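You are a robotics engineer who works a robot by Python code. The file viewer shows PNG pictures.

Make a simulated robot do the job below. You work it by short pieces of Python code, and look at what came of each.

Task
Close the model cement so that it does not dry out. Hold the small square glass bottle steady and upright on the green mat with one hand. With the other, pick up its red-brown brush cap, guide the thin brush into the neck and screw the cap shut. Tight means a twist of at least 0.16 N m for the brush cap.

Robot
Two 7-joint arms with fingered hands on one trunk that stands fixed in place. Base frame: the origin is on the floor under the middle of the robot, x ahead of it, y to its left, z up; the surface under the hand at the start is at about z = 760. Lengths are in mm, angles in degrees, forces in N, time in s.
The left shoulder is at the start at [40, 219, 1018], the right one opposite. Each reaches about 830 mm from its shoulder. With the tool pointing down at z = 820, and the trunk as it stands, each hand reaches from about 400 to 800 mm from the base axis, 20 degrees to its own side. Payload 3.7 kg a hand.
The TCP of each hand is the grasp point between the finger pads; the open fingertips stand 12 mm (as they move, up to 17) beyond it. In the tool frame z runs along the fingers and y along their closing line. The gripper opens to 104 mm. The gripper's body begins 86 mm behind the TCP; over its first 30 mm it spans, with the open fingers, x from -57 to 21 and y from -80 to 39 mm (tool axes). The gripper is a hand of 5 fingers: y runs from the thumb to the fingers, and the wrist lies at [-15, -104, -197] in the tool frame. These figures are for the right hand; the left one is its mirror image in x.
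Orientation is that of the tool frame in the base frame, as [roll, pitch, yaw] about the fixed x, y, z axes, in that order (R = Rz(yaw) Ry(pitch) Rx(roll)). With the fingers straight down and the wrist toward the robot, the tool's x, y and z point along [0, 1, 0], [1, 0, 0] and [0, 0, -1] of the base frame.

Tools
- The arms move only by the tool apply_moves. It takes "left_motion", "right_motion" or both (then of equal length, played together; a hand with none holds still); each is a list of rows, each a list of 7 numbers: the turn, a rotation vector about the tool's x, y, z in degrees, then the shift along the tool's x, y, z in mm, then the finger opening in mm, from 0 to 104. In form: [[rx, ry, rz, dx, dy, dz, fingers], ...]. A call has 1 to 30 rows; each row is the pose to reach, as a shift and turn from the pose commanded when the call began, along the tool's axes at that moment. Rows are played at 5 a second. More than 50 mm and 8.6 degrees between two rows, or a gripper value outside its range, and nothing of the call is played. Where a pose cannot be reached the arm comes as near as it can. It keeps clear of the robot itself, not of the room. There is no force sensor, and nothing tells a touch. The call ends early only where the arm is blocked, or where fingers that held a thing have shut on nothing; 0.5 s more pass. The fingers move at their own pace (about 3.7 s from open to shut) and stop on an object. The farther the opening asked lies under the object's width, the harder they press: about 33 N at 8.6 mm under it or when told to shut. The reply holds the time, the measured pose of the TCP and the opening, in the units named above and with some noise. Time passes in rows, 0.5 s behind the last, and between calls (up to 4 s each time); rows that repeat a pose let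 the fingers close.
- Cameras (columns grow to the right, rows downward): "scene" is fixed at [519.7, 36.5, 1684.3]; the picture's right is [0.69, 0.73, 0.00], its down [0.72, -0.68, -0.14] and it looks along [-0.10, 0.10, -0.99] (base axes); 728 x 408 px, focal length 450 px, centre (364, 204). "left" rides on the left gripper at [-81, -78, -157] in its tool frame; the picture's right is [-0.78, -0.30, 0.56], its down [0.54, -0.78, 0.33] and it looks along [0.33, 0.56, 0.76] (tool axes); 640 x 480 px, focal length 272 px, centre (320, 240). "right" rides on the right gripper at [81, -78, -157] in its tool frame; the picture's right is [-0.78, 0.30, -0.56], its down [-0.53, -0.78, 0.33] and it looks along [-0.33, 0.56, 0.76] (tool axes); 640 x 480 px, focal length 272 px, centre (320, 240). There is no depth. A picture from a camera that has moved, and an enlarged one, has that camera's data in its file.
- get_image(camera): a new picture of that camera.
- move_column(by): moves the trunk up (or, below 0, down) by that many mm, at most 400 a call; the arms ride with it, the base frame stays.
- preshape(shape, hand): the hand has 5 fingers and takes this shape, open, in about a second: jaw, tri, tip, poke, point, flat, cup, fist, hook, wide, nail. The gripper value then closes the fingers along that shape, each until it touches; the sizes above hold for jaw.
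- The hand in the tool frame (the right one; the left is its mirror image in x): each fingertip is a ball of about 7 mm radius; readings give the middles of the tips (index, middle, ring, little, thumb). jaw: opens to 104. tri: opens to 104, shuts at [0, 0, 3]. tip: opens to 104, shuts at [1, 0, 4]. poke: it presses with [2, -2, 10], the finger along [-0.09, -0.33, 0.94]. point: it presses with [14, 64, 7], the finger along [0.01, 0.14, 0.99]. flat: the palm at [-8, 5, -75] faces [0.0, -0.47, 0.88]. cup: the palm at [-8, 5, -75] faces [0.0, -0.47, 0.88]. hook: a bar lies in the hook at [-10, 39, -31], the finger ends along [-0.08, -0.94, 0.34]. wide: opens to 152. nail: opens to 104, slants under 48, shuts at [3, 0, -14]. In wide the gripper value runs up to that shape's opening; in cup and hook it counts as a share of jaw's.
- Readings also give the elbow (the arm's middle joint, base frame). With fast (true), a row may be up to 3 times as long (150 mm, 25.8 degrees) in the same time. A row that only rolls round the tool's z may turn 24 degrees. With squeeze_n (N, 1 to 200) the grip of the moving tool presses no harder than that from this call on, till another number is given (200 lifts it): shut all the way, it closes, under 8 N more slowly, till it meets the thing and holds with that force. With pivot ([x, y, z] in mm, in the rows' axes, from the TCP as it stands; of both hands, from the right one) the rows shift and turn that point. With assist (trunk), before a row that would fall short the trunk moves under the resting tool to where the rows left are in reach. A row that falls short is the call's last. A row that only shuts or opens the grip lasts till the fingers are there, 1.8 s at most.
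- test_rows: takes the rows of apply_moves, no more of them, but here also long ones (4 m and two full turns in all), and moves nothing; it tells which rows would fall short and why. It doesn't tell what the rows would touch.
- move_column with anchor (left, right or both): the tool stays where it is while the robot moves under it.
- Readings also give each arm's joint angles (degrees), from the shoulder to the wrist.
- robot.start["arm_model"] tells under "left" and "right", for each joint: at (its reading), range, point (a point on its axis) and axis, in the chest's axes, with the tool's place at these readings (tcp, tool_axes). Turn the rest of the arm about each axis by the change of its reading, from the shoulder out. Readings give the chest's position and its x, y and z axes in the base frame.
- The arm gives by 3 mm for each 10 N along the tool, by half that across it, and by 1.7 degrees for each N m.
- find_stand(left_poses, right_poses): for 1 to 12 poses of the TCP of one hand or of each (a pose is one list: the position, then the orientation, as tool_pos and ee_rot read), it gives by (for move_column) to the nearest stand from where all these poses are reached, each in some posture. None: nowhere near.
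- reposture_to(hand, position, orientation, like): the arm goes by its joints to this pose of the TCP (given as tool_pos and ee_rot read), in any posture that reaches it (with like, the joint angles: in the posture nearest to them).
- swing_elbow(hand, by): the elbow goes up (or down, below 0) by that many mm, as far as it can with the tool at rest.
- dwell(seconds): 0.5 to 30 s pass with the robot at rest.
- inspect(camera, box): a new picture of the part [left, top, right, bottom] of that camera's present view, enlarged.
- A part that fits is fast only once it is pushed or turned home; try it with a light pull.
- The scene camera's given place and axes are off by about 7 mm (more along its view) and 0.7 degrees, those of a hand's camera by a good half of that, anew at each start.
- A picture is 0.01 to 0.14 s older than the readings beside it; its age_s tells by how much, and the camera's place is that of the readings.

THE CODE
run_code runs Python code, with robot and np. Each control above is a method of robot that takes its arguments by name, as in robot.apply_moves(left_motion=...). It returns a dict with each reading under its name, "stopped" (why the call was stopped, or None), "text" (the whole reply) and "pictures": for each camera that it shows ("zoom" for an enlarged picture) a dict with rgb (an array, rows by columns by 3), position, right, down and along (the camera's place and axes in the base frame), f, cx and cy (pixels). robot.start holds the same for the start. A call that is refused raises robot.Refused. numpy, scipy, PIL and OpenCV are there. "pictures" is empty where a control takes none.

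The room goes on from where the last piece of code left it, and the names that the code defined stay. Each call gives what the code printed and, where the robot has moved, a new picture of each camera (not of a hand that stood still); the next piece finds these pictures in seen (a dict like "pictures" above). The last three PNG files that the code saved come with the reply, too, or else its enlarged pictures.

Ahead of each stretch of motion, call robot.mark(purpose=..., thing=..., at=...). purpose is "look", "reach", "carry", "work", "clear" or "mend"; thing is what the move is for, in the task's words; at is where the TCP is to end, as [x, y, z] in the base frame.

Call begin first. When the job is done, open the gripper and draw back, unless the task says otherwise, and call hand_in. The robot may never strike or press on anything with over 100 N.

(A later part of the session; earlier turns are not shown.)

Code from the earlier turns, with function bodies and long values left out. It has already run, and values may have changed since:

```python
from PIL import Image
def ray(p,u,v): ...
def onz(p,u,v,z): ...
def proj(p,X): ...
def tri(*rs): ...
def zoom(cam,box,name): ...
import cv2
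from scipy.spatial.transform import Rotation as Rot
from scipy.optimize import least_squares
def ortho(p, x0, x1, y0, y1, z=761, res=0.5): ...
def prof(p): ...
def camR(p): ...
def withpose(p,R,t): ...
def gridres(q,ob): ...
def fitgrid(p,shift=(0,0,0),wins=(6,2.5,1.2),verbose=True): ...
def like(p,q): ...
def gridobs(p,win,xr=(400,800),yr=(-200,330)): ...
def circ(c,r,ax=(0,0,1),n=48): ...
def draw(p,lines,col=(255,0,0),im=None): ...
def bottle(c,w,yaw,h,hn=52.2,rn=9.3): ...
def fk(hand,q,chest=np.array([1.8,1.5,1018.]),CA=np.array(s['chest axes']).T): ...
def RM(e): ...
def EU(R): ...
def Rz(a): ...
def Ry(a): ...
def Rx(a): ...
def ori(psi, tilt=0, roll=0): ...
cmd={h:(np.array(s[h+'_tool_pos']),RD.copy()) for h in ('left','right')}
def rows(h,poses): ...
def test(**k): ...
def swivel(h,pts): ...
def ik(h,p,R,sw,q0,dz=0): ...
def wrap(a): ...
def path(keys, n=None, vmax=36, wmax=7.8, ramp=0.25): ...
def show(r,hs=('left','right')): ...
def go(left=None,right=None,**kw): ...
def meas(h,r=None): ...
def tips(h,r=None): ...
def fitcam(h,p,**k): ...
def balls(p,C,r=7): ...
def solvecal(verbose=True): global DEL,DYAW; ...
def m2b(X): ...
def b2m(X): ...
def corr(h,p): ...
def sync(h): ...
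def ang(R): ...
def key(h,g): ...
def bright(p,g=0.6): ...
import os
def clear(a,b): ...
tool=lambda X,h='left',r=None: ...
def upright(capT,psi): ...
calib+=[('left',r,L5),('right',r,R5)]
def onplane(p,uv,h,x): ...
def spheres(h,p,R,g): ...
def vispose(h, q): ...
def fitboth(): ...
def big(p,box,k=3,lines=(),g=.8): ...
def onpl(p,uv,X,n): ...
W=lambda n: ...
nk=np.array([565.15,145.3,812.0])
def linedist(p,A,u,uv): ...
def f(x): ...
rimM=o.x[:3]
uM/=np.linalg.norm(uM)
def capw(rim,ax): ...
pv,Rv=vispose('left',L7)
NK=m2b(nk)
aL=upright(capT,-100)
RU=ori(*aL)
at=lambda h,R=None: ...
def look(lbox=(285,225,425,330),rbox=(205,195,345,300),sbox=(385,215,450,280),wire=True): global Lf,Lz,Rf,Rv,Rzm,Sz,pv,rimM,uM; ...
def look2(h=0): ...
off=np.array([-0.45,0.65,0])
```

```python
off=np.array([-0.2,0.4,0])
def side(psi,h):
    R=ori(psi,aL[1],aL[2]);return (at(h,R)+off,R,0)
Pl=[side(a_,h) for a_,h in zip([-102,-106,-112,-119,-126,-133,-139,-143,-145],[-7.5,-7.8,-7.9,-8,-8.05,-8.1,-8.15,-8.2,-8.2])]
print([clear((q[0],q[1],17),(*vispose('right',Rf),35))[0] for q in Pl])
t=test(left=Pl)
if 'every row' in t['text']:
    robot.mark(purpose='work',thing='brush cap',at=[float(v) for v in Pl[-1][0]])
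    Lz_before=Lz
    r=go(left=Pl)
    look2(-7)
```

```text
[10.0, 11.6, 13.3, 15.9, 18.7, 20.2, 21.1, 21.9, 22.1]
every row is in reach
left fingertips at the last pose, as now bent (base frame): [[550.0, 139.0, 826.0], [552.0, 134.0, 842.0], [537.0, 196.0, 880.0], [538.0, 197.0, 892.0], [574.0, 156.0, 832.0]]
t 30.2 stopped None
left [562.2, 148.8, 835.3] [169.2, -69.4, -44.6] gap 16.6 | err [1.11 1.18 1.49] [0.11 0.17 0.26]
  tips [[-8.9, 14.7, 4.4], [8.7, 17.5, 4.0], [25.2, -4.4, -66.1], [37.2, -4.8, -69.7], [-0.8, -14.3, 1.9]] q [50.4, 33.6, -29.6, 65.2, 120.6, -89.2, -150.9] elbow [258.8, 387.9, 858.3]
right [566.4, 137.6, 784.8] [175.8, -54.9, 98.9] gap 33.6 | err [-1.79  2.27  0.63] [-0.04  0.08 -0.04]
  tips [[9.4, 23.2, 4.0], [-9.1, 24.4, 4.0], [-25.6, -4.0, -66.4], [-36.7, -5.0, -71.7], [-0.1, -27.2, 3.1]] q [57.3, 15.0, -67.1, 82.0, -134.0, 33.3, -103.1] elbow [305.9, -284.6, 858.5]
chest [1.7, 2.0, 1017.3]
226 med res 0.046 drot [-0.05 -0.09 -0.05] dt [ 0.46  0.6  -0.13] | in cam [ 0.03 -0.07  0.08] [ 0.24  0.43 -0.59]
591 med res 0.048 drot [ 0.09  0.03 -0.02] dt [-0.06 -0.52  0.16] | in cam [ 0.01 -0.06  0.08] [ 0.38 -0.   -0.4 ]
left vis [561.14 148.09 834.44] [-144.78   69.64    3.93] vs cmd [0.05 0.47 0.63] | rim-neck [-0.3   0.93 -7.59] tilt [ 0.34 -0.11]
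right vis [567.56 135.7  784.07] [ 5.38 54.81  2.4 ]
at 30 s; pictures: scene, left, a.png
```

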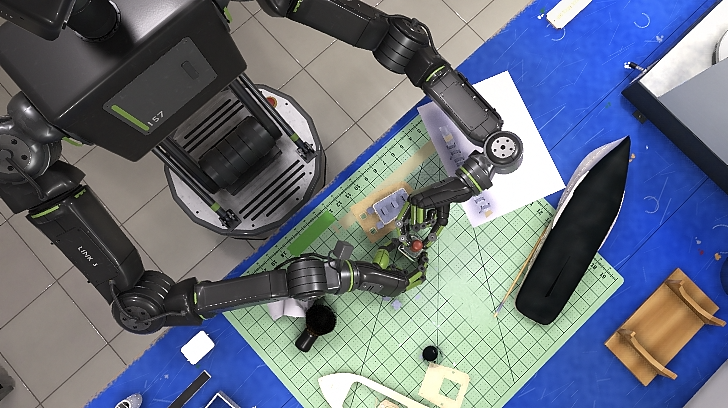

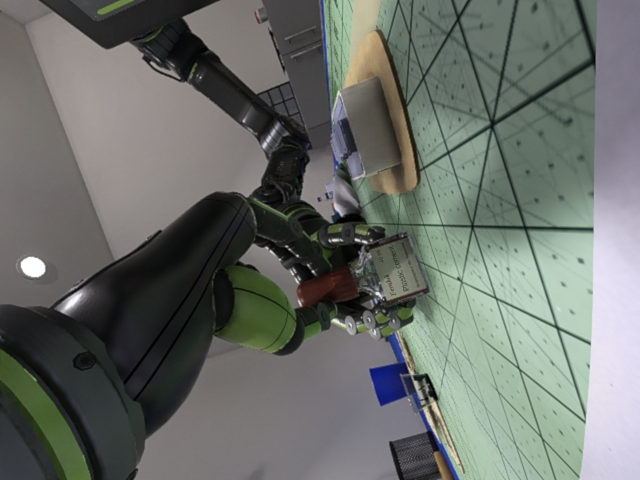

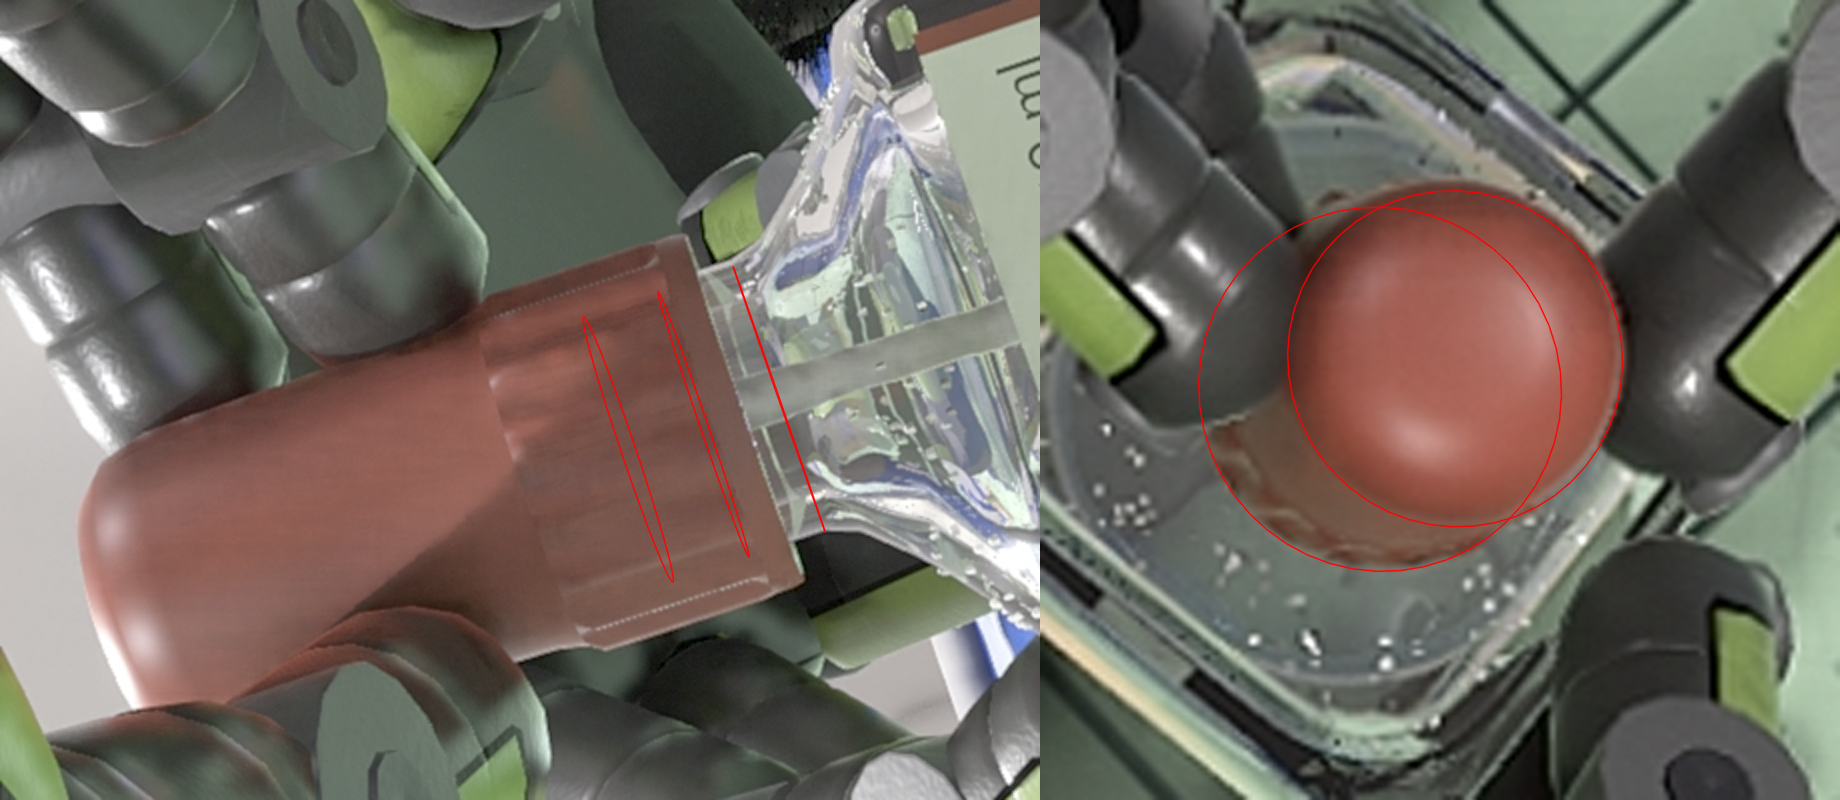

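```python
cmd['left']=(pv,Rv)
Hh=(*vispose('right',Rf),35)
AX=NK+[-0.1,0.25,0]
cT=np.array([0,1.5,3.5])
def top(psi,z,g,c=None):
    R=ori(psi,0,0);return (np.r_[AX[:2],z]-R@(cT if c is None else c),R,g)
zc=NK[2]-7.6+42.5-11;print(zc)
p0,R0=cmd['left'];a0=ang(R0)
c0=R0.T@(np.r_[AX[:2],p0[2]]-p0);print(c0)
Pl=[(p0,R0,38)]
psi,tl=a0[0],a0[1]
n=17
w=np.r_[.3,.65,np.ones(n-2)];u=np.cumsum(w)/w.sum()
for k in u:
    e=1-(1-k)**1.25
    R=ori(a0[0]+k**1.12*(-45-a0[0]),a0[1]*(1-e),a0[2]*(1-e));z=p0[2]+min(1,k*1.5)*(zc+5-p0[2])
    Pl.append((np.r_[AX[:2],z]-R@(c0+(cT-c0)*e),R,38))
for a_,dz in zip((-33,-17,1,19,37,54,68,77,80),(5,4.5,4,3,2,1,.5,0,0)): Pl.append(top(a_,zc+dz,38 if a_<30 else 30))
print([round(Rot.from_matrix(a[1].T@b[1]).magnitude()*57.3,1) for a,b in zip(Pl,Pl[1:])])
print([clear(q,Hh)[0] for q in Pl])
def capclear(q,rimz):
    C,rr=spheres('left',*q);d=np.linalg.norm(C[:,:2]-AX[:2],axis=1)-10.5;h=np.maximum(C[:,2]-rimz-42.5,0)
    return round(float((np.hypot(np.maximum(d,0),h)-rr).min()),1)
print([capclear(q,NK[2]-7.6) for q in Pl])
t=test(left=Pl)
```

```text
837.6661914240913
[2.02 0.01 5.44]
[1.9, 4.5, 7.3, 7.4, 7.6, 7.7, 7.7, 7.8, 7.8, 7.8, 7.8, 7.8, 7.8, 7.7, 7.7, 7.5, 7.3, 12.0, 16.0, 18.0, 18.0, 18.0, 17.0, 14.0, 9.0, 3.0]
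[19.4, 19.7, 20.2, 18.6, 16.4, 14.4, 12.2, 10.5, 9.4, 9.2, 9.9, 11.6, 11.6, 11.7, 12.9, 11.7, 11.6, 12.4, 15.4, 21.9, 21.4, 23.0, 22.7, 18.9, 17.8, 18.1, 18.5]
[6.9, 6.9, 6.9, 6.9, 7.0, 7.0, 7.1, 7.2, 7.3, 7.4, 7.5, 7.5, 7.6, 7.6, 7.6, 7.6, 7.6, 7.6, 7.6, 7.6, 7.6, 7.6, 3.9, 3.9, 3.9, 3.9, 3.9]
every row is in reach
left fingertips at the last pose, as now bent (base frame): [[576.0, 156.0, 837.0], [560.0, 161.0, 837.0], [539.0, 143.0, 907.0], [527.0, 144.0, 910.0], [563.0, 129.0, 839.0]]
at 30 s; pictures: scene
```

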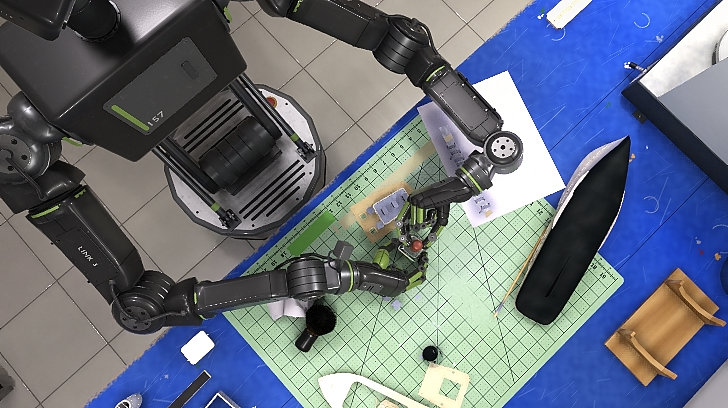

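```python
P1=Pl[:18]
P2=[top(a_,zc+dz,g) for a_,dz,g in zip((-34,-20,-5,10,25,40,54,66,75,80),(5,4.5,4,3.5,3,2,1.5,1,.4,0),(38,)*8+(34,30))]
robot.mark(purpose='reach',thing='brush cap',at=[float(v) for v in P2[-1][0]])
try:
    r=go(left=P1+P2)
    look(lbox=(255,225,415,345))
except robot.Refused as e: print('refused',e)
```

```text
t 37.8 stopped None
left [564.5, 142.4, 841.4] [-180.0, 0.4, 170.1] gap 30.1 | err [0.28 0.54 0.23] [-0.07 -0.39  0.1 ]
  tips [[-9.4, 22.2, 3.9], [8.9, 22.4, 4.2], [25.1, -6.5, -54.8], [36.6, -8.1, -61.1], [-0.1, -23.1, 2.9]] q [94.8, 14.1, -93.4, 71.1, 67.7, -115.2, 130.9] elbow [349.7, 273.3, 1043.9]
right [567.6, 136.1, 784.1] [175.6, -54.9, 99.0] gap 31.6 | err [-0.59  0.77 -0.07] [-0.02 -0.03 -0.1 ]
  tips [[9.4, 23.2, 4.0], [-8.0, 24.1, 3.3], [-25.6, -4.0, -66.4], [-36.7, -5.0, -71.7], [0.1, -26.4, 3.2]] q [57.4, 15.0, -66.9, 82.2, -133.9, 33.6, -103.1] elbow [306.7, -282.4, 856.3]
chest [2.0, 0.0, 1015.6]
599 med res 0.031 drot [ 0.03  0.03 -0.04] dt [ 0.8  -0.24  0.33] | in cam [ 0.03 -0.02  0.04] [ 0.5  -0.47 -0.58]
541 med res 0.04 drot [ 0.01  0.05 -0.01] dt [ 0.5   0.47 -0.11] | in cam [-0.04 -0.01  0.04] [-0.18 -0.35  0.57]
left vis [563.97 143.67 840.53] [80.12 -0.46  0.04] vs cmd [-0.25  1.81 -0.64] | rim-neck [23.41 -5.78 12.34] tilt [-52.42  12.88]
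right vis [567.71 135.04 784.07] [ 5.39 54.85  2.41]
at 38 s; pictures: scene, left, a.png, b.png, c.png
```

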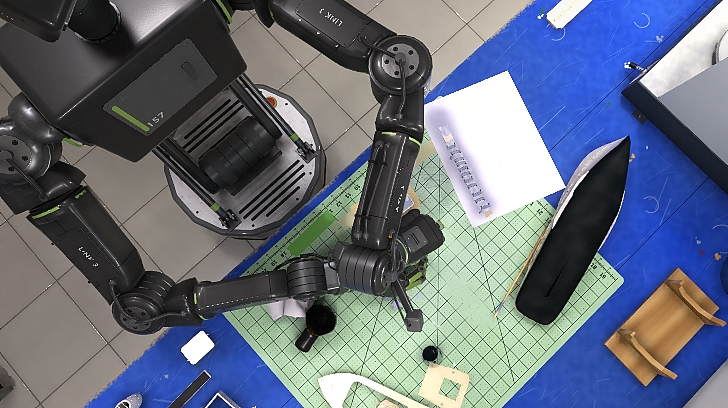

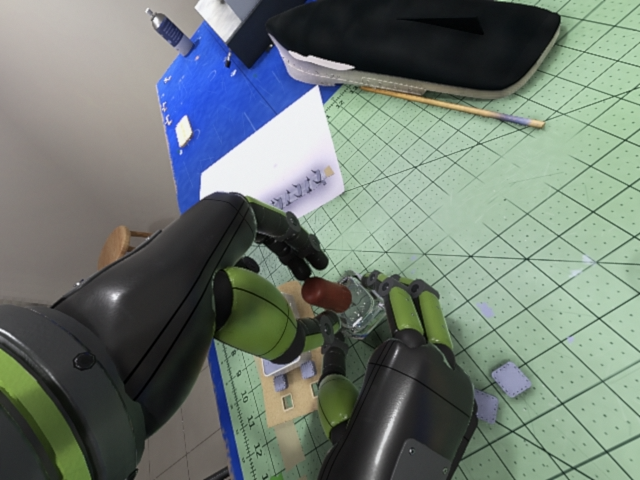

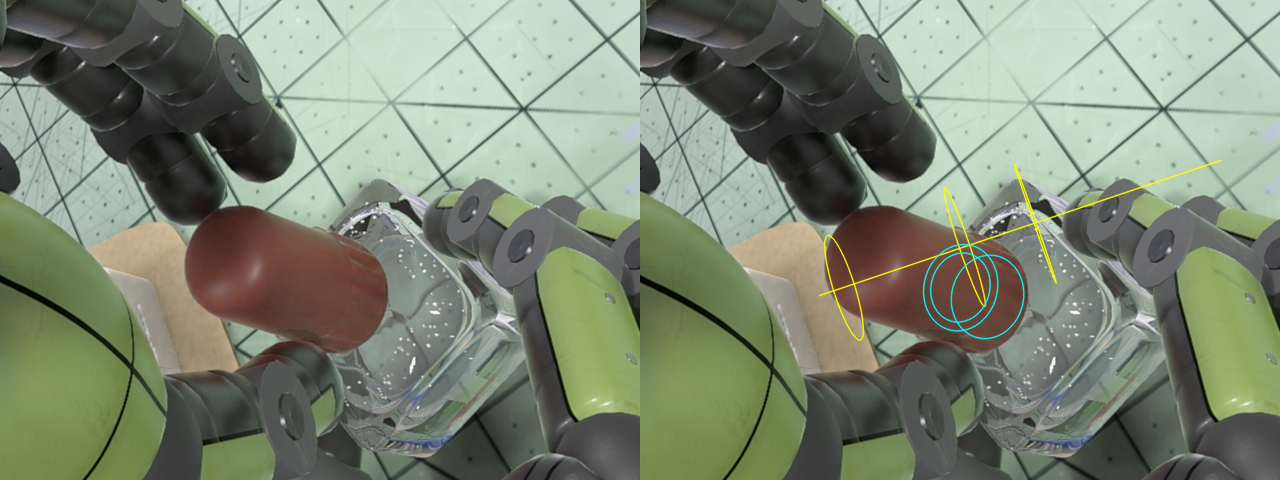

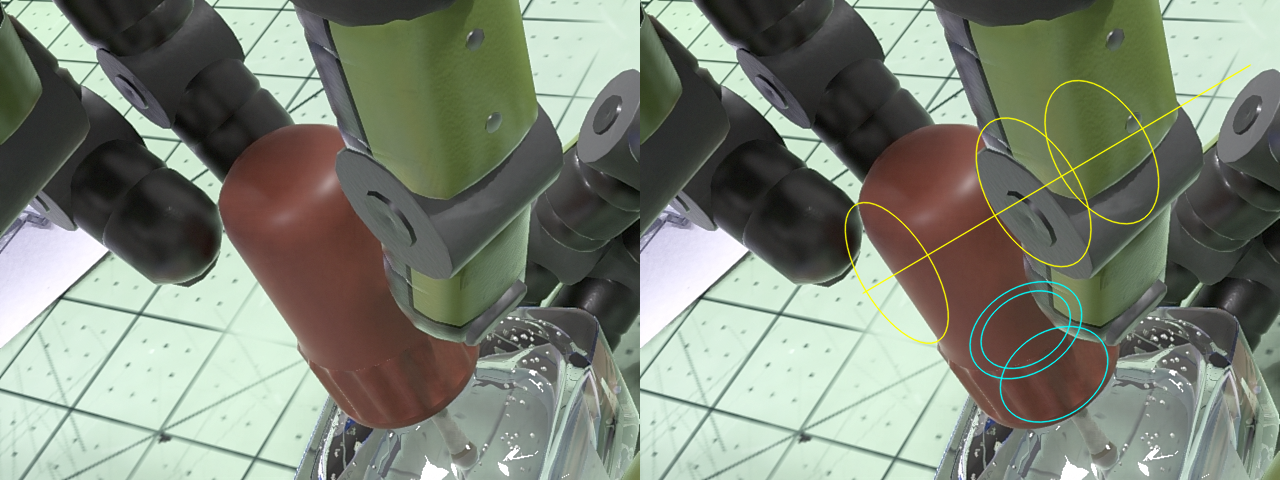

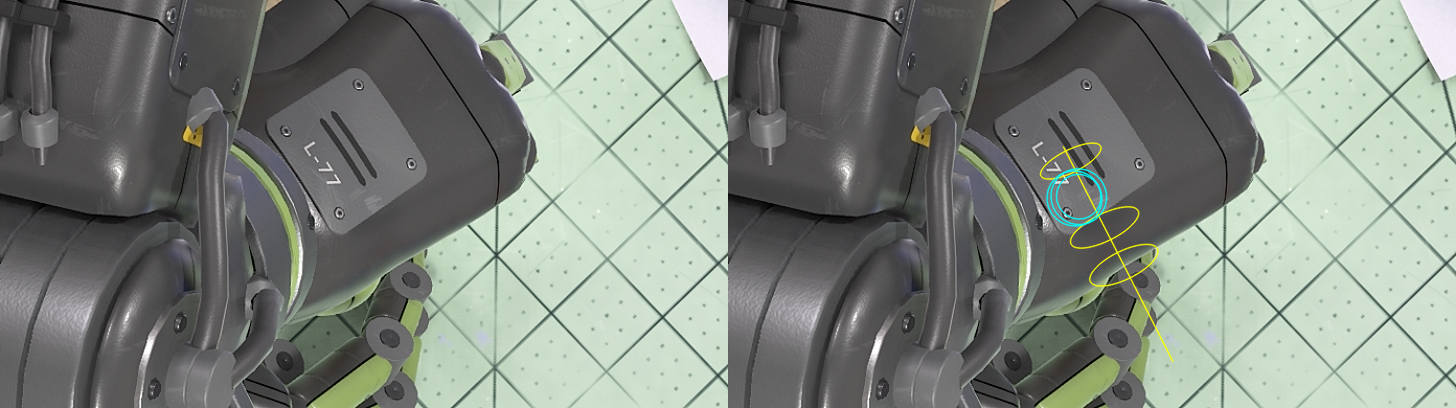

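```python
PROF=np.array([(0,11.1),(1.3,11.1),(1.6,11.35),(13,11.35),(13.6,10.8),(25,10.35),(36.5,9.95),(38.5,9.6),(40.3,8.6),(41.6,6.8),(42.3,4),(42.5,0.1)])
def capsil(p,A,u):
    P=np.vstack([circ(A+h*u,q,u,72) for h,q in PROF]);uv=proj(p,P).astype(np.float32)
    return cv2.convexHull(uv)
def capedges(p):
    im=cv2.GaussianBlur(p['rgb'].astype(np.float32),(0,0),0.8)
    m=((im[...,0]>1.3*im[...,1])&(im[...,0]>1.25*im[...,2])&(im[...,0]>22)).astype(np.uint8)
    m=cv2.morphologyEx(m,cv2.MORPH_OPEN,np.ones((3,3),np.uint8))
    c=max(cv2.findContours(m,cv2.RETR_EXTERNAL,cv2.CHAIN_APPROX_NONE)[0],key=cv2.contourArea)
    return c[::3,0].astype(float)+0.5
def sdist(p,E,A,u):
    hs=np.linspace(0,42.5,120);rs=np.interp(hs,*PROF.T);out=[]
    R=camR(p);D=np.c_[(E[:,0]-p['cx'])/p['f'],(E[:,1]-p['cy'])/p['f'],np.ones(len(E))]@R.T;o=p['position']-A
    t=(hs[None]-o@u)/(D@u)[:,None];X=o+D[:,None]*t[...,None]-hs[None,:,None]*u
    return (np.linalg.norm(X,axis=2)-rs).min(1)
def fitcap(ps,h0=-8):
    Es=[capedges(p) for p in ps]
    def f(x):
        u=np.r_[np.radians(x[3:5]),1];u/=np.linalg.norm(u)
        return np.concatenate([sdist(p,E,nk+x[:3],u)+x[5] for p,E in zip(ps,Es)])
    x=np.array([0,0,h0,0,0,0.15])
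    for fs in (0.4,0.12): x=least_squares(f,x,loss='cauchy',f_scale=fs).x
    u=np.r_[np.radians(x[3:5]),1];u/=np.linalg.norm(u)
    print('cap rim-neck',x[:3],'tilt',x[3:5],'bias',round(x[5],2));return nk+x[:3],u
def look3():
    global Lf,Rf,Lz,Rzm,pv,Rv,rimM,uM,pr,Rr
    Lf=fitcam('left',robot.get_image(camera='left')['pictures']['left'],verbose=False);Rf=fitcam('right',robot.get_image(camera='right')['pictures']['right'],verbose=False)
    pv,Rv=vispose('left',Lf);pr,Rr=vispose('right',Rf)
    Lz=like(zoom('left',(270,238,416,348),'t'),Lf);Rzm=like(zoom('right',(205,215,365,335),'t'),Rf);os.remove('t.png')
    print('left vis',pv,ang(Rv),'vs cmd',pv-cmd['left'][0],len(Lf['ob']));print('right vis',pr,np.round(ang(Rr),3).tolist(),len(Rf['ob']))
    rimM,uM=fitcap([Lz,Rzm])
    print('cap axis at grip in tool',Rv.T@(m2b(rimM+31.5*uM)-pv))
    Image.fromarray(np.hstack([draw(p,[circ(rimM,11.1,uM),circ(rimM+36.5*uM,9.95,uM)],(255,255,0),bright(p,.7)) for p in (Lz,Rzm)])).save('a.png')
    hist.append(dict(Lz=Lz,Rz=Rzm,pv=pv,Rv=Rv,pr=pr,Rr=Rr,rim=rimM,u=uM))
hist=[]
look3()
```

```text
left vis [563.97 143.67 840.54] [80.12 -0.46  0.04] vs cmd [-0.25  1.81 -0.63] 599
right vis [567.71 135.04 784.08] [5.388, 54.853, 2.408] 542
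cap rim-neck [-0.4  -0.44 -7.49] tilt [-0.11  0.09] bias 0.1
cap axis at grip in tool [-0.29 -0.93  2.76]
at 38 s; pictures: a.png
```

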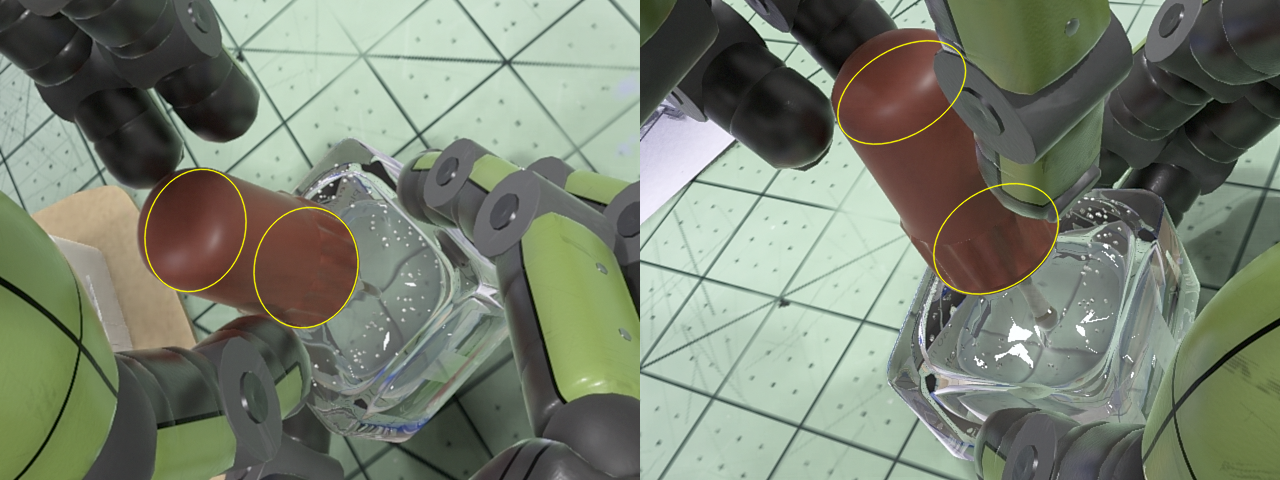

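```python
calib+=[('left',r,Lf),('right',r,Rf)]
solvecal()
look3()
print('reading',meas('left')[0],'cap',m2b(rimM+31.5*uM))
T=b2m(np.array(r['left_fingertips'])[[0,1,4]]@Rv.T+pv)
Image.fromarray(np.hstack([draw(p,balls(p,T),(255,255,0),bright(p,.6)) for p in (Lz,Rzm)])).save('a.png')
```

```text
DEL [-0.77 -2.21  1.66] +- [0.17 0.18 0.25] yaw -0.016562328332381554 {'left': (array([-0.5 ,  0.29, -0.38]), array([ 3.43, -3.39, -3.87])), 'right': (array([ 0.12, -0.02, -0.13]), array([ 1.95, -0.19, -4.01]))} 
res [[-0.02  0.99  0.45 -0.1  -0.46 -0.75]
 [ 0.18  0.76  1.12 -0.13  0.32 -1.21]
 [-1.1   0.26  0.22 -0.15 -0.25 -0.19]
 [ 0.13 -1.14  0.68  0.22  0.21  0.41]
 [ 0.3  -0.43 -1.65 -0.07  0.66  0.54]
 [ 0.6  -0.65 -2.15 -0.02 -0.94  0.61]
 [ 0.75 -0.03  0.39  0.23  0.37  0.12]
 [-0.31  1.64  1.97  0.23  0.26  0.  ]
 [-0.92 -0.59 -0.32  0.17 -0.43 -0.27]
 [-1.71 -1.19 -1.17  0.07  0.19 -0.22]
 [ 1.02 -0.51  0.66  0.28 -0.17  0.38]
 [ 1.07  0.91 -0.27 -0.28 -0.05  0.32]] [ 0.68  0.87  0.76  1.21 -1.24  0.72 -0.94  1.14 -1.13 -1.29  0.31 -0.05 -0.32  0.65 -0.06 -1.34  0.55]
left vis [563.58 143.69 840.45] [80.12 -0.47  0.04] vs cmd [-0.64  1.83 -0.71] 596
right vis [567.68 134.91 784.08] [5.387, 54.852, 2.423] 542
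cap rim-neck [-0.41 -0.45 -7.49] tilt [-0.09  0.04] bias 0.1
cap axis at grip in tool [-0.49 -0.96  2.79]
reading [564.5 142.4 841.4] cap [563.92 142.66 837.67]
at 38 s; pictures: a.png
```

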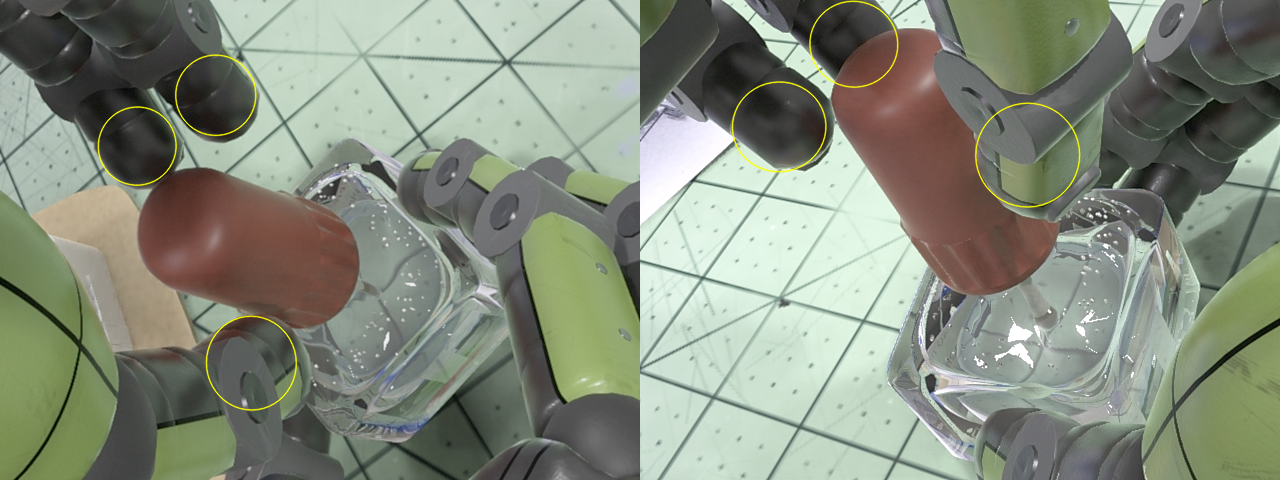

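```python
cmd['left']=(np.array([563.9,143.0,840.8]),ori(80.1,-0.15,0))
AX=m2b(rimM+31.5*uM);cT=np.array([0,0.7,3.5]);zc=AX[2]-1.0
robot.mark(purpose='work',thing='brush cap',at=[float(v) for v in top(-110,zc-2,0)[0]])
Pl=[top(80,zc,24),top(80,zc,0)]+[top(a_,zc-0.7-(80-a_)*2.7/360,0) for a_ in (76,68,57,45,33,21,9,-3,-15,-25,-32,-35)]
r=go(left=Pl,squeeze_n=16)
look3()
```

```text
t 41.7 stopped None
left [564.5, 142.2, 839.2] [179.7, 0.0, 55.2] gap 12.8 | err [ 1.15 -0.87  0.59] [-0.17 -0.25  0.2 ]
  tips [[-8.9, 11.1, 3.5], [9.6, 13.1, 3.7], [24.2, -3.8, -66.2], [37.7, -5.3, -69.4], [0.0, -14.3, 3.3]] q [98.7, 43.7, -98.9, 94.0, 84.5, -51.0, 19.1] elbow [279.8, 424.6, 1052.6]
right [567.6, 136.6, 784.0] [175.7, -54.8, 98.9] gap 33.0 | err [-0.59  1.27 -0.17] [-0.13  0.01 -0.12]
  tips [[9.4, 23.2, 4.0], [-8.0, 24.1, 3.3], [-25.6, -4.0, -66.4], [-36.7, -5.0, -71.7], [1.4, -27.2, 3.0]] q [57.2, 15.0, -67.0, 81.9, -134.0, 33.2, -103.3] elbow [306.5, -284.1, 853.2]
chest [3.0, 1.1, 1017.7]
left vis [565.34 142.6  838.37] [-34.72  -0.09   0.23] vs cmd [ 1.99 -0.46 -0.24] 640
right vis [567.77 135.31 784.03] [5.374, 54.801, 2.479] 596
cap rim-neck [-0.64 -0.49 -7.84] tilt [2.5  0.74] bias 0.44
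cap axis at grip in tool [ 0.21 -0.41  1.08]
at 42 s; pictures: scene, left, a.png
```

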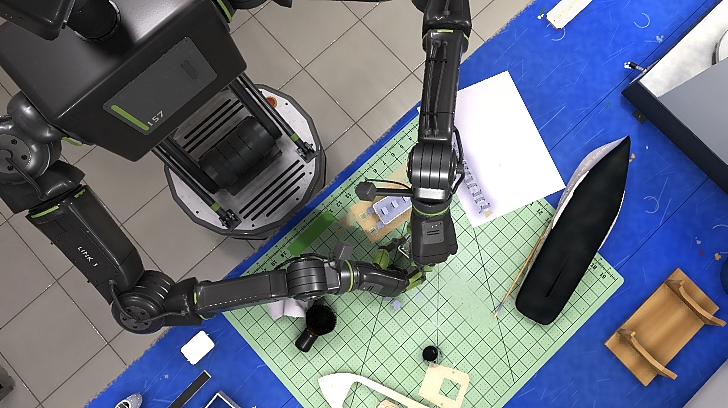

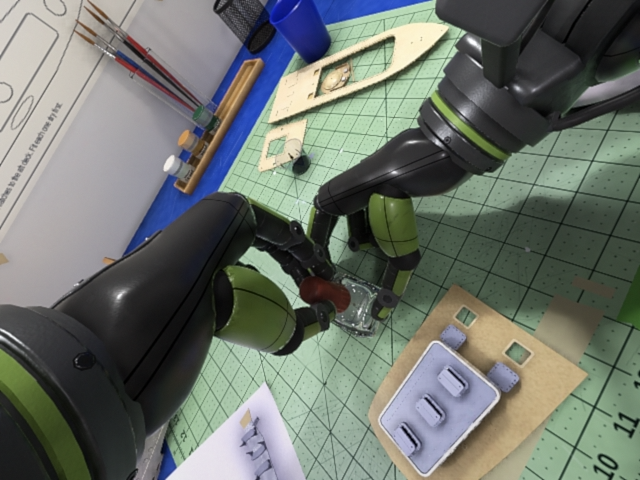

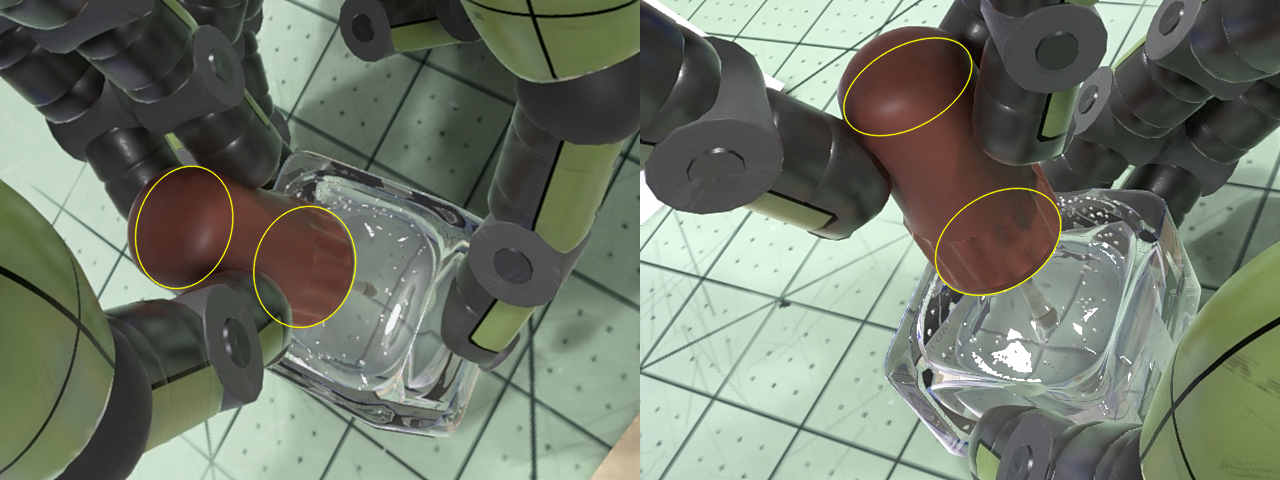

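```python
def fitcap(ps,h0=-8,bias=0.1):
    Es=[capedges(p) for p in ps]
    def d(x):
        u=np.r_[np.radians(x[3:5]),1];u/=np.linalg.norm(u)
        return np.concatenate([sdist(p,E,nk+x[:3],u)+bias for p,E in zip(ps,Es)])
    x=np.array([0,0,h0,0,0.])
    for fs in (0.3,0.12):
        def f(x):
            e=d(x);return np.where(e>0,e/np.sqrt(1+(e/0.5)**2),e/np.sqrt(1+(e/fs)**2))
        x=least_squares(f,x).x
    u=np.r_[np.radians(x[3:5]),1];u/=np.linalg.norm(u)
    print('cap rim-neck',x[:3],'tilt',x[3:5],'inliers',round(np.mean(abs(d(x))<0.15),2));return nk+x[:3],u
for h_ in hist[-2:]: h_['rim'],h_['u']=fitcap([h_['Lz'],h_['Rz']])
def cmpR(i=-2,j=-1,box=(170,10,590,460)):
    A=big(hist[i]['Rz'],box,2,g=.65);Bq=big(hist[j]['Rz'],box,2,g=.65)
    e=cv2.Canny(cv2.GaussianBlur(A,(0,0),2),20,50)>0;Cc=Bq.copy();Cc[e]=(255,255,0)
    Image.fromarray(np.hstack([A,Cc])).save('b.png')
cmpR()
```

```text
cap rim-neck [-0.47 -0.81 -7.27] tilt [-0.11  1.39] inliers 0.21
cap rim-neck [-0.08 -0.14 -8.23] tilt [2.4  0.42] inliers 0.3
at 42 s; pictures: b.png
```

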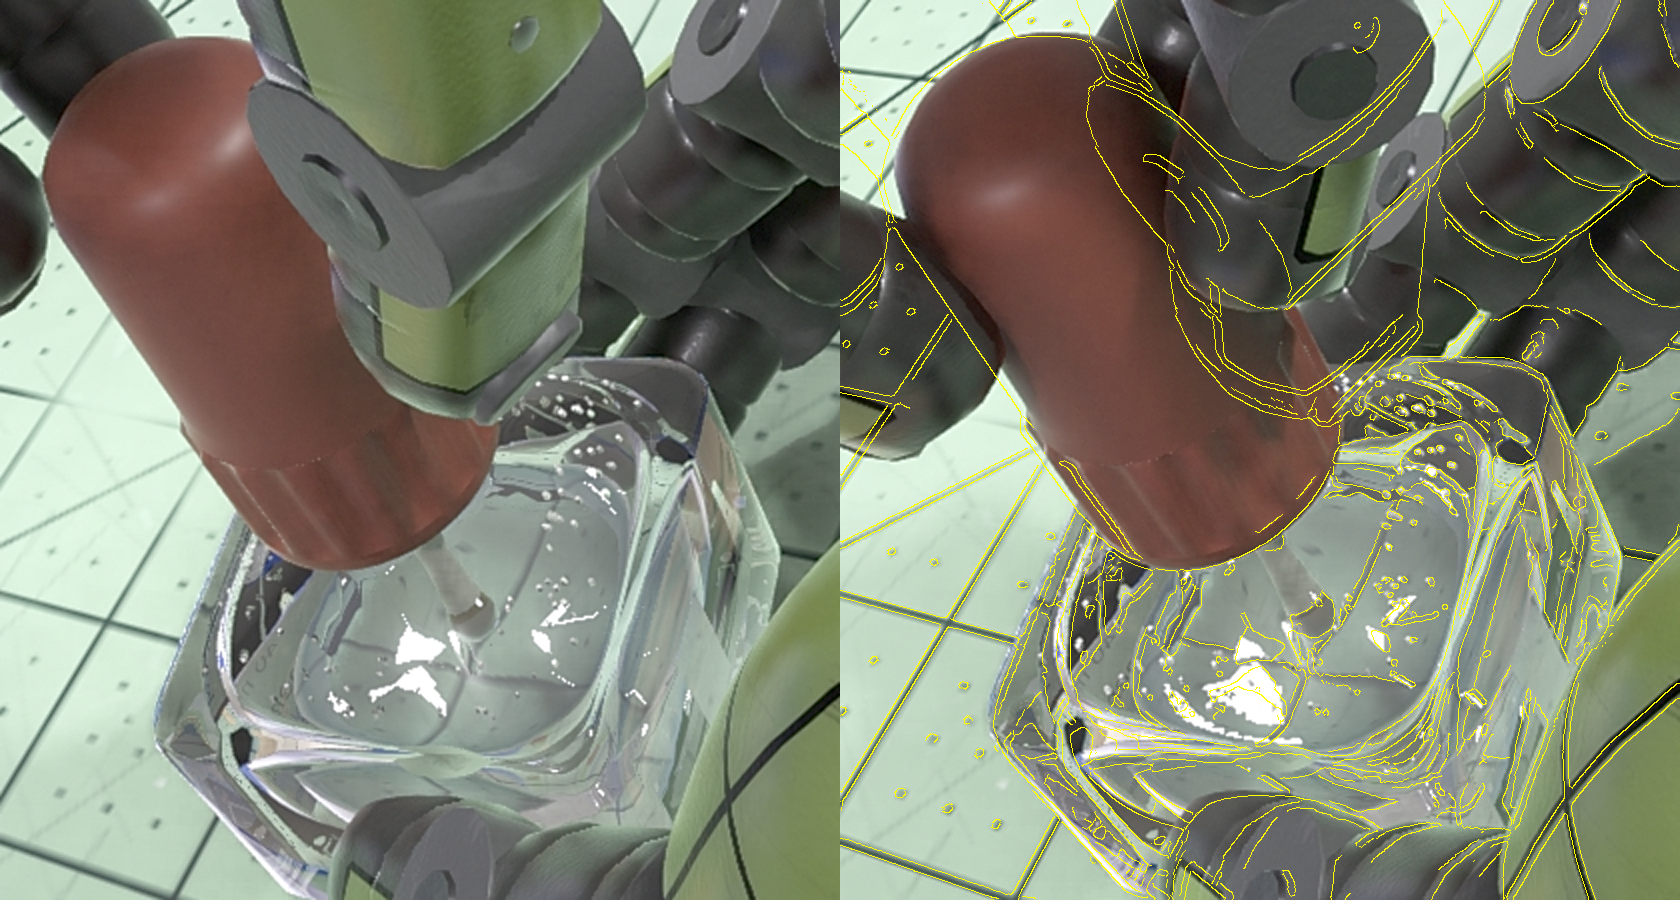

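```python
cmd['left']=(np.array([565.1,142.6,838.5]),ori(-34.8,-0.05,0.15))
cT=np.array([0,0.0,3.5]);AX=np.array([564.05,142.75,AX[2]])
Pl=[top(a_,zc-0.7-(80-a_)*2.7/360,0) for a_ in (-39,-47,-58,-70,-82,-94,-104,-111,-115)]
print([clear((q[0],q[1],14),(pr,Rr,35))[0] for q in Pl])
r=go(left=Pl)
look3();cmpR(-3,-1)
```

```text
[17.0, 16.5, 17.2, 15.9, 13.7, 13.7, 15.2, 16.3, 15.2]
t 43.9 stopped None
left [562.8, 144.4, 839.2] [-179.9, 0.0, -25.3] gap 11.7 | err [-1.25  1.65  1.19] [ 0.09 -0.04 -0.3 ]
  tips [[-7.4, 11.0, 3.9], [9.6, 13.1, 3.7], [24.2, -3.8, -66.2], [37.7, -5.3, -69.4], [0.0, -14.3, 3.3]] q [88.9, 22.4, -82.0, 44.9, 120.8, -95.6, -90.0] elbow [339.4, 324.9, 1015.9]
right [567.4, 136.3, 784.0] [175.9, -54.8, 98.7] gap 32.1 | err [-0.79  0.97 -0.17] [-0.14  0.12 -0.16]
  tips [[9.4, 23.2, 4.0], [-8.0, 24.1, 3.3], [-25.6, -4.0, -66.4], [-36.7, -5.0, -71.7], [-0.1, -26.7, 2.4]] q [57.1, 15.0, -67.0, 82.0, -134.2, 33.2, -103.2] elbow [303.9, -283.9, 855.9]
chest [3.9, 0.9, 1019.6]
left vis [562.47 142.01 837.69] [-115.25   -0.04    0.07] vs cmd [-1.58 -0.74 -0.32] 632
right vis [567.59 135.13 783.93] [5.367, 54.811, 2.447] 538
cap rim-neck [-0.91 -0.25 -9.09] tilt [-0.33 -1.23] inliers 0.42
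cap axis at grip in tool [ 0.67 -0.5   1.62]
at 44 s; pictures: scene, left, a.png, b.png
```

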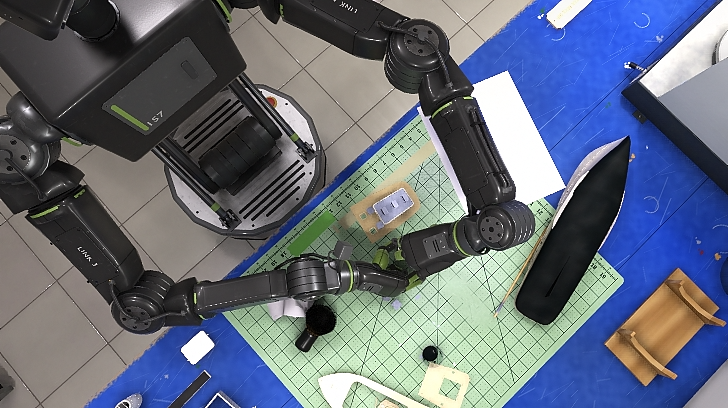

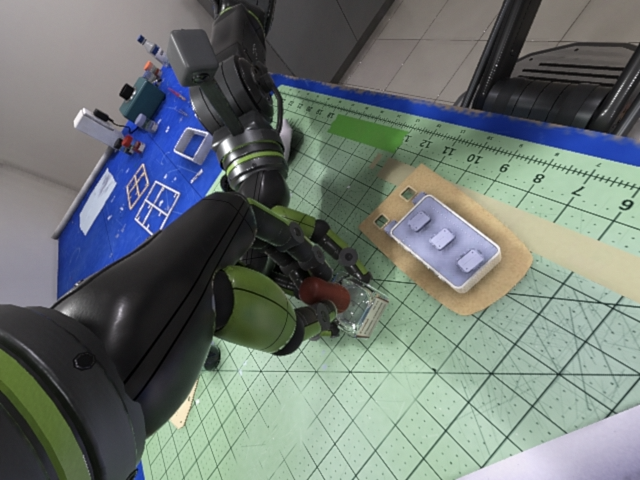

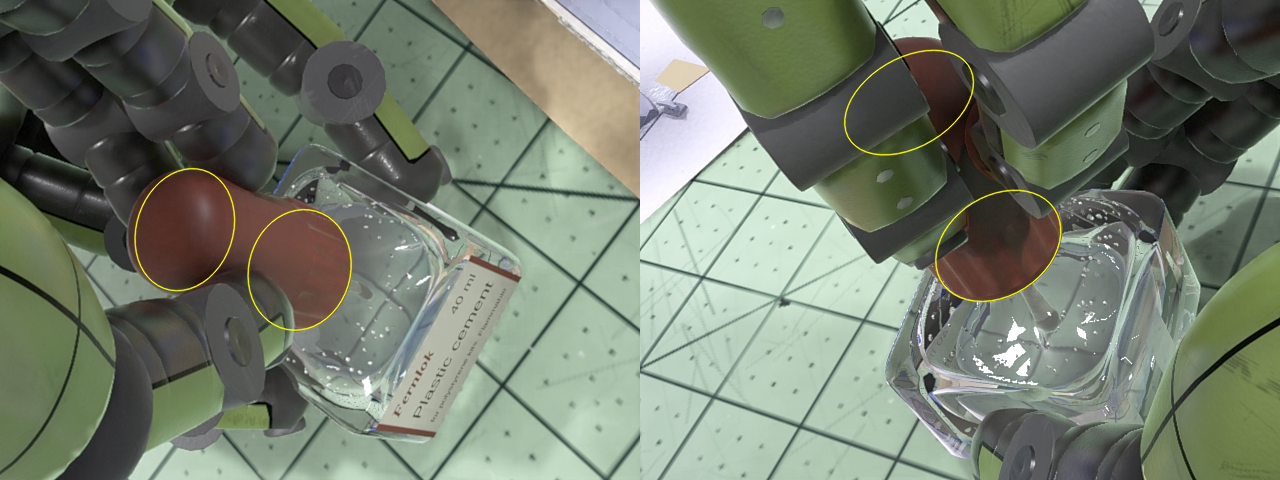

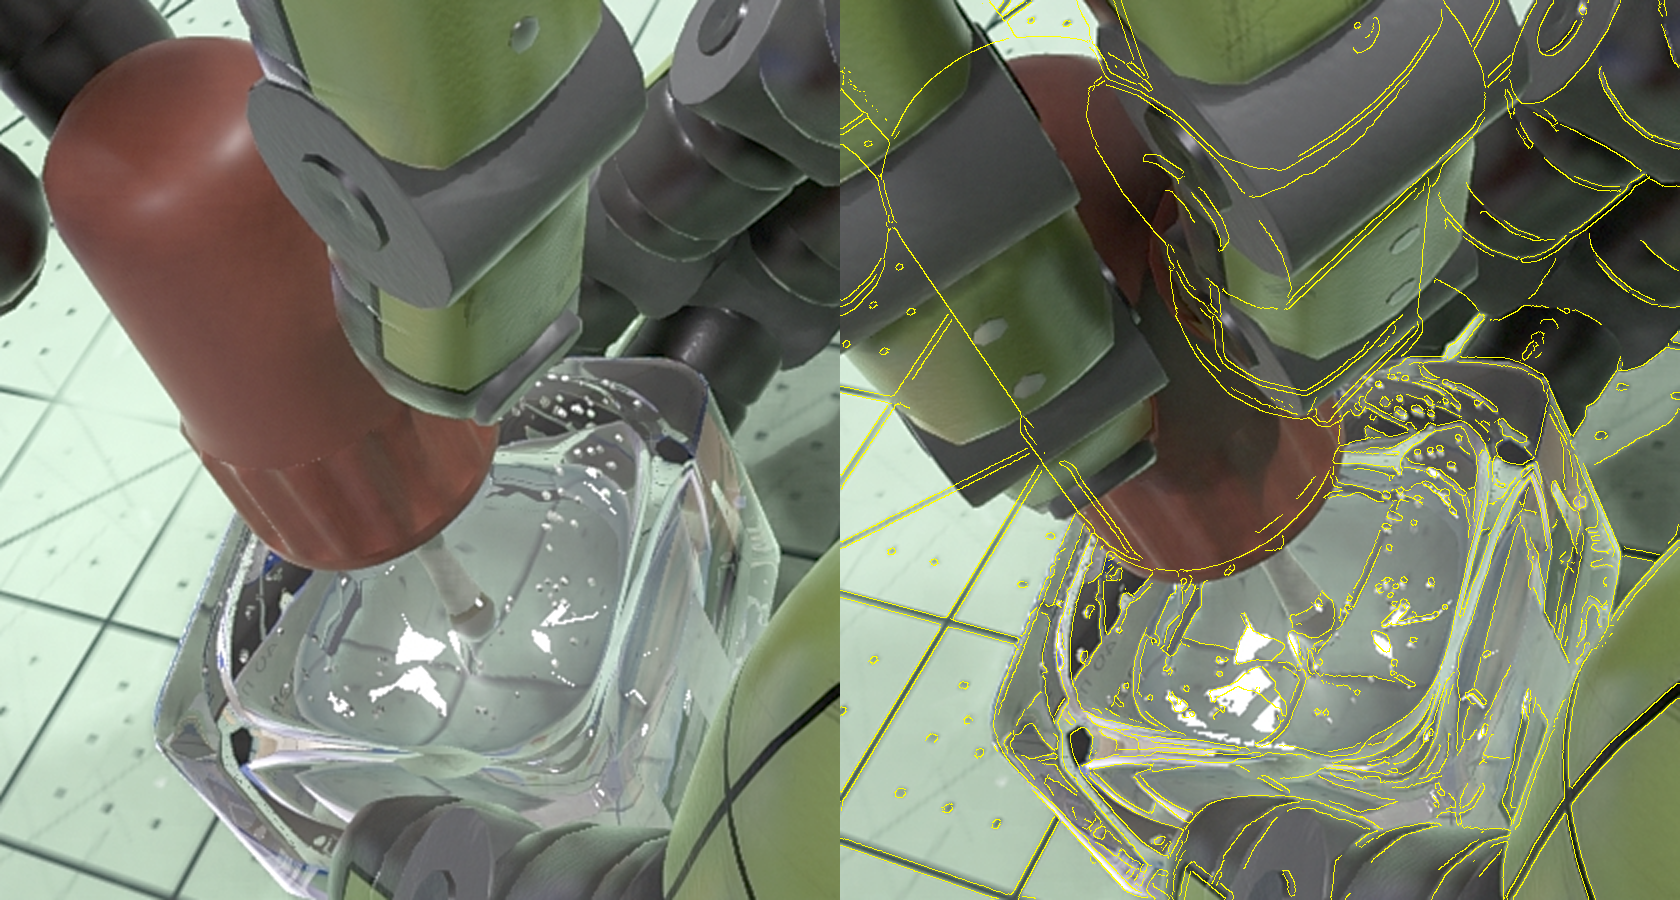

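```python
def comp(psi): return np.array([np.interp(psi,[-115,-35,80],[1.5,-0.1,2.0]),np.interp(psi,[-115,-35,80],[0.7,0,-1.1]),0])
def topc(psi,z,g):
    p,R,g=top(psi,z,g);return (p+comp(psi),R,g)
p0,R0=cmd['left'];z2=p0[2]-3.5+0.5;print(z2)
ps=(-111,-102,-89,-74,-58,-42,-26,-10,6,21,35,47,56,60)
dz=(1,2.5,3,3,3,3,2.5,2,1.5,1,.5,0,0,0)
Pl=[(p0+[0.7,0.3,0],R0,30)]+[topc(a_,z2+d_,30 if a_<50 else 27) for a_,d_ in zip(ps,dz)]
print([clear(q,(pr,Rr,35))[0] for q in Pl])
robot.mark(purpose='work',thing='brush cap',at=[float(v) for v in Pl[-1][0]])
r=go(left=Pl)
look3();cmpR(-4,-1)
```

```text
835.0103328023733
[10.3, 12.9, 11.2, 8.9, 10.0, 11.8, 12.4, 16.7, 19.5, 18.8, 20.4, 22.4, 19.5, 17.9, 17.2]
t 48.0 stopped None
left [565.8, 141.9, 837.9] [179.6, 0.1, 149.5] gap 25.9 | err [ 0.12  0.06 -0.61] [ 0.3  -0.29 -0.5 ]
  tips [[-7.6, 16.1, 2.8], [8.8, 17.2, 3.1], [24.4, -7.4, -57.9], [36.1, -7.6, -63.7], [-0.7, -14.4, 1.3]] q [101.6, 19.0, -103.8, 83.0, 70.1, -101.2, 120.5] elbow [339.1, 304.1, 1076.7]
right [567.6, 136.4, 784.2] [175.7, -54.8, 98.9] gap 32.1 | err [-0.59  1.07  0.03] [-0.13  0.01 -0.12]
  tips [[9.4, 23.2, 4.0], [-8.0, 24.1, 3.3], [-25.6, -4.0, -66.4], [-36.7, -5.0, -71.7], [1.1, -26.9, 2.9]] q [57.2, 15.0, -67.0, 82.0, -134.0, 33.3, -103.3] elbow [307.1, -284.6, 851.9]
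chest [2.2, -0.7, 1017.2]
left vis [564.31 142.46 837.99] [59.68 -0.23  0.49] vs cmd [-1.37  0.62 -0.52] 604
right vis [567.66 135.11 783.97] [5.417, 54.847, 2.449] 580
cap rim-neck [-0.21  0.02 -9.37] tilt [0.41 2.61] inliers 0.29
cap axis at grip in tool [0.98 1.81 2.25]
at 48 s; pictures: scene, left, a.png, b.png
```

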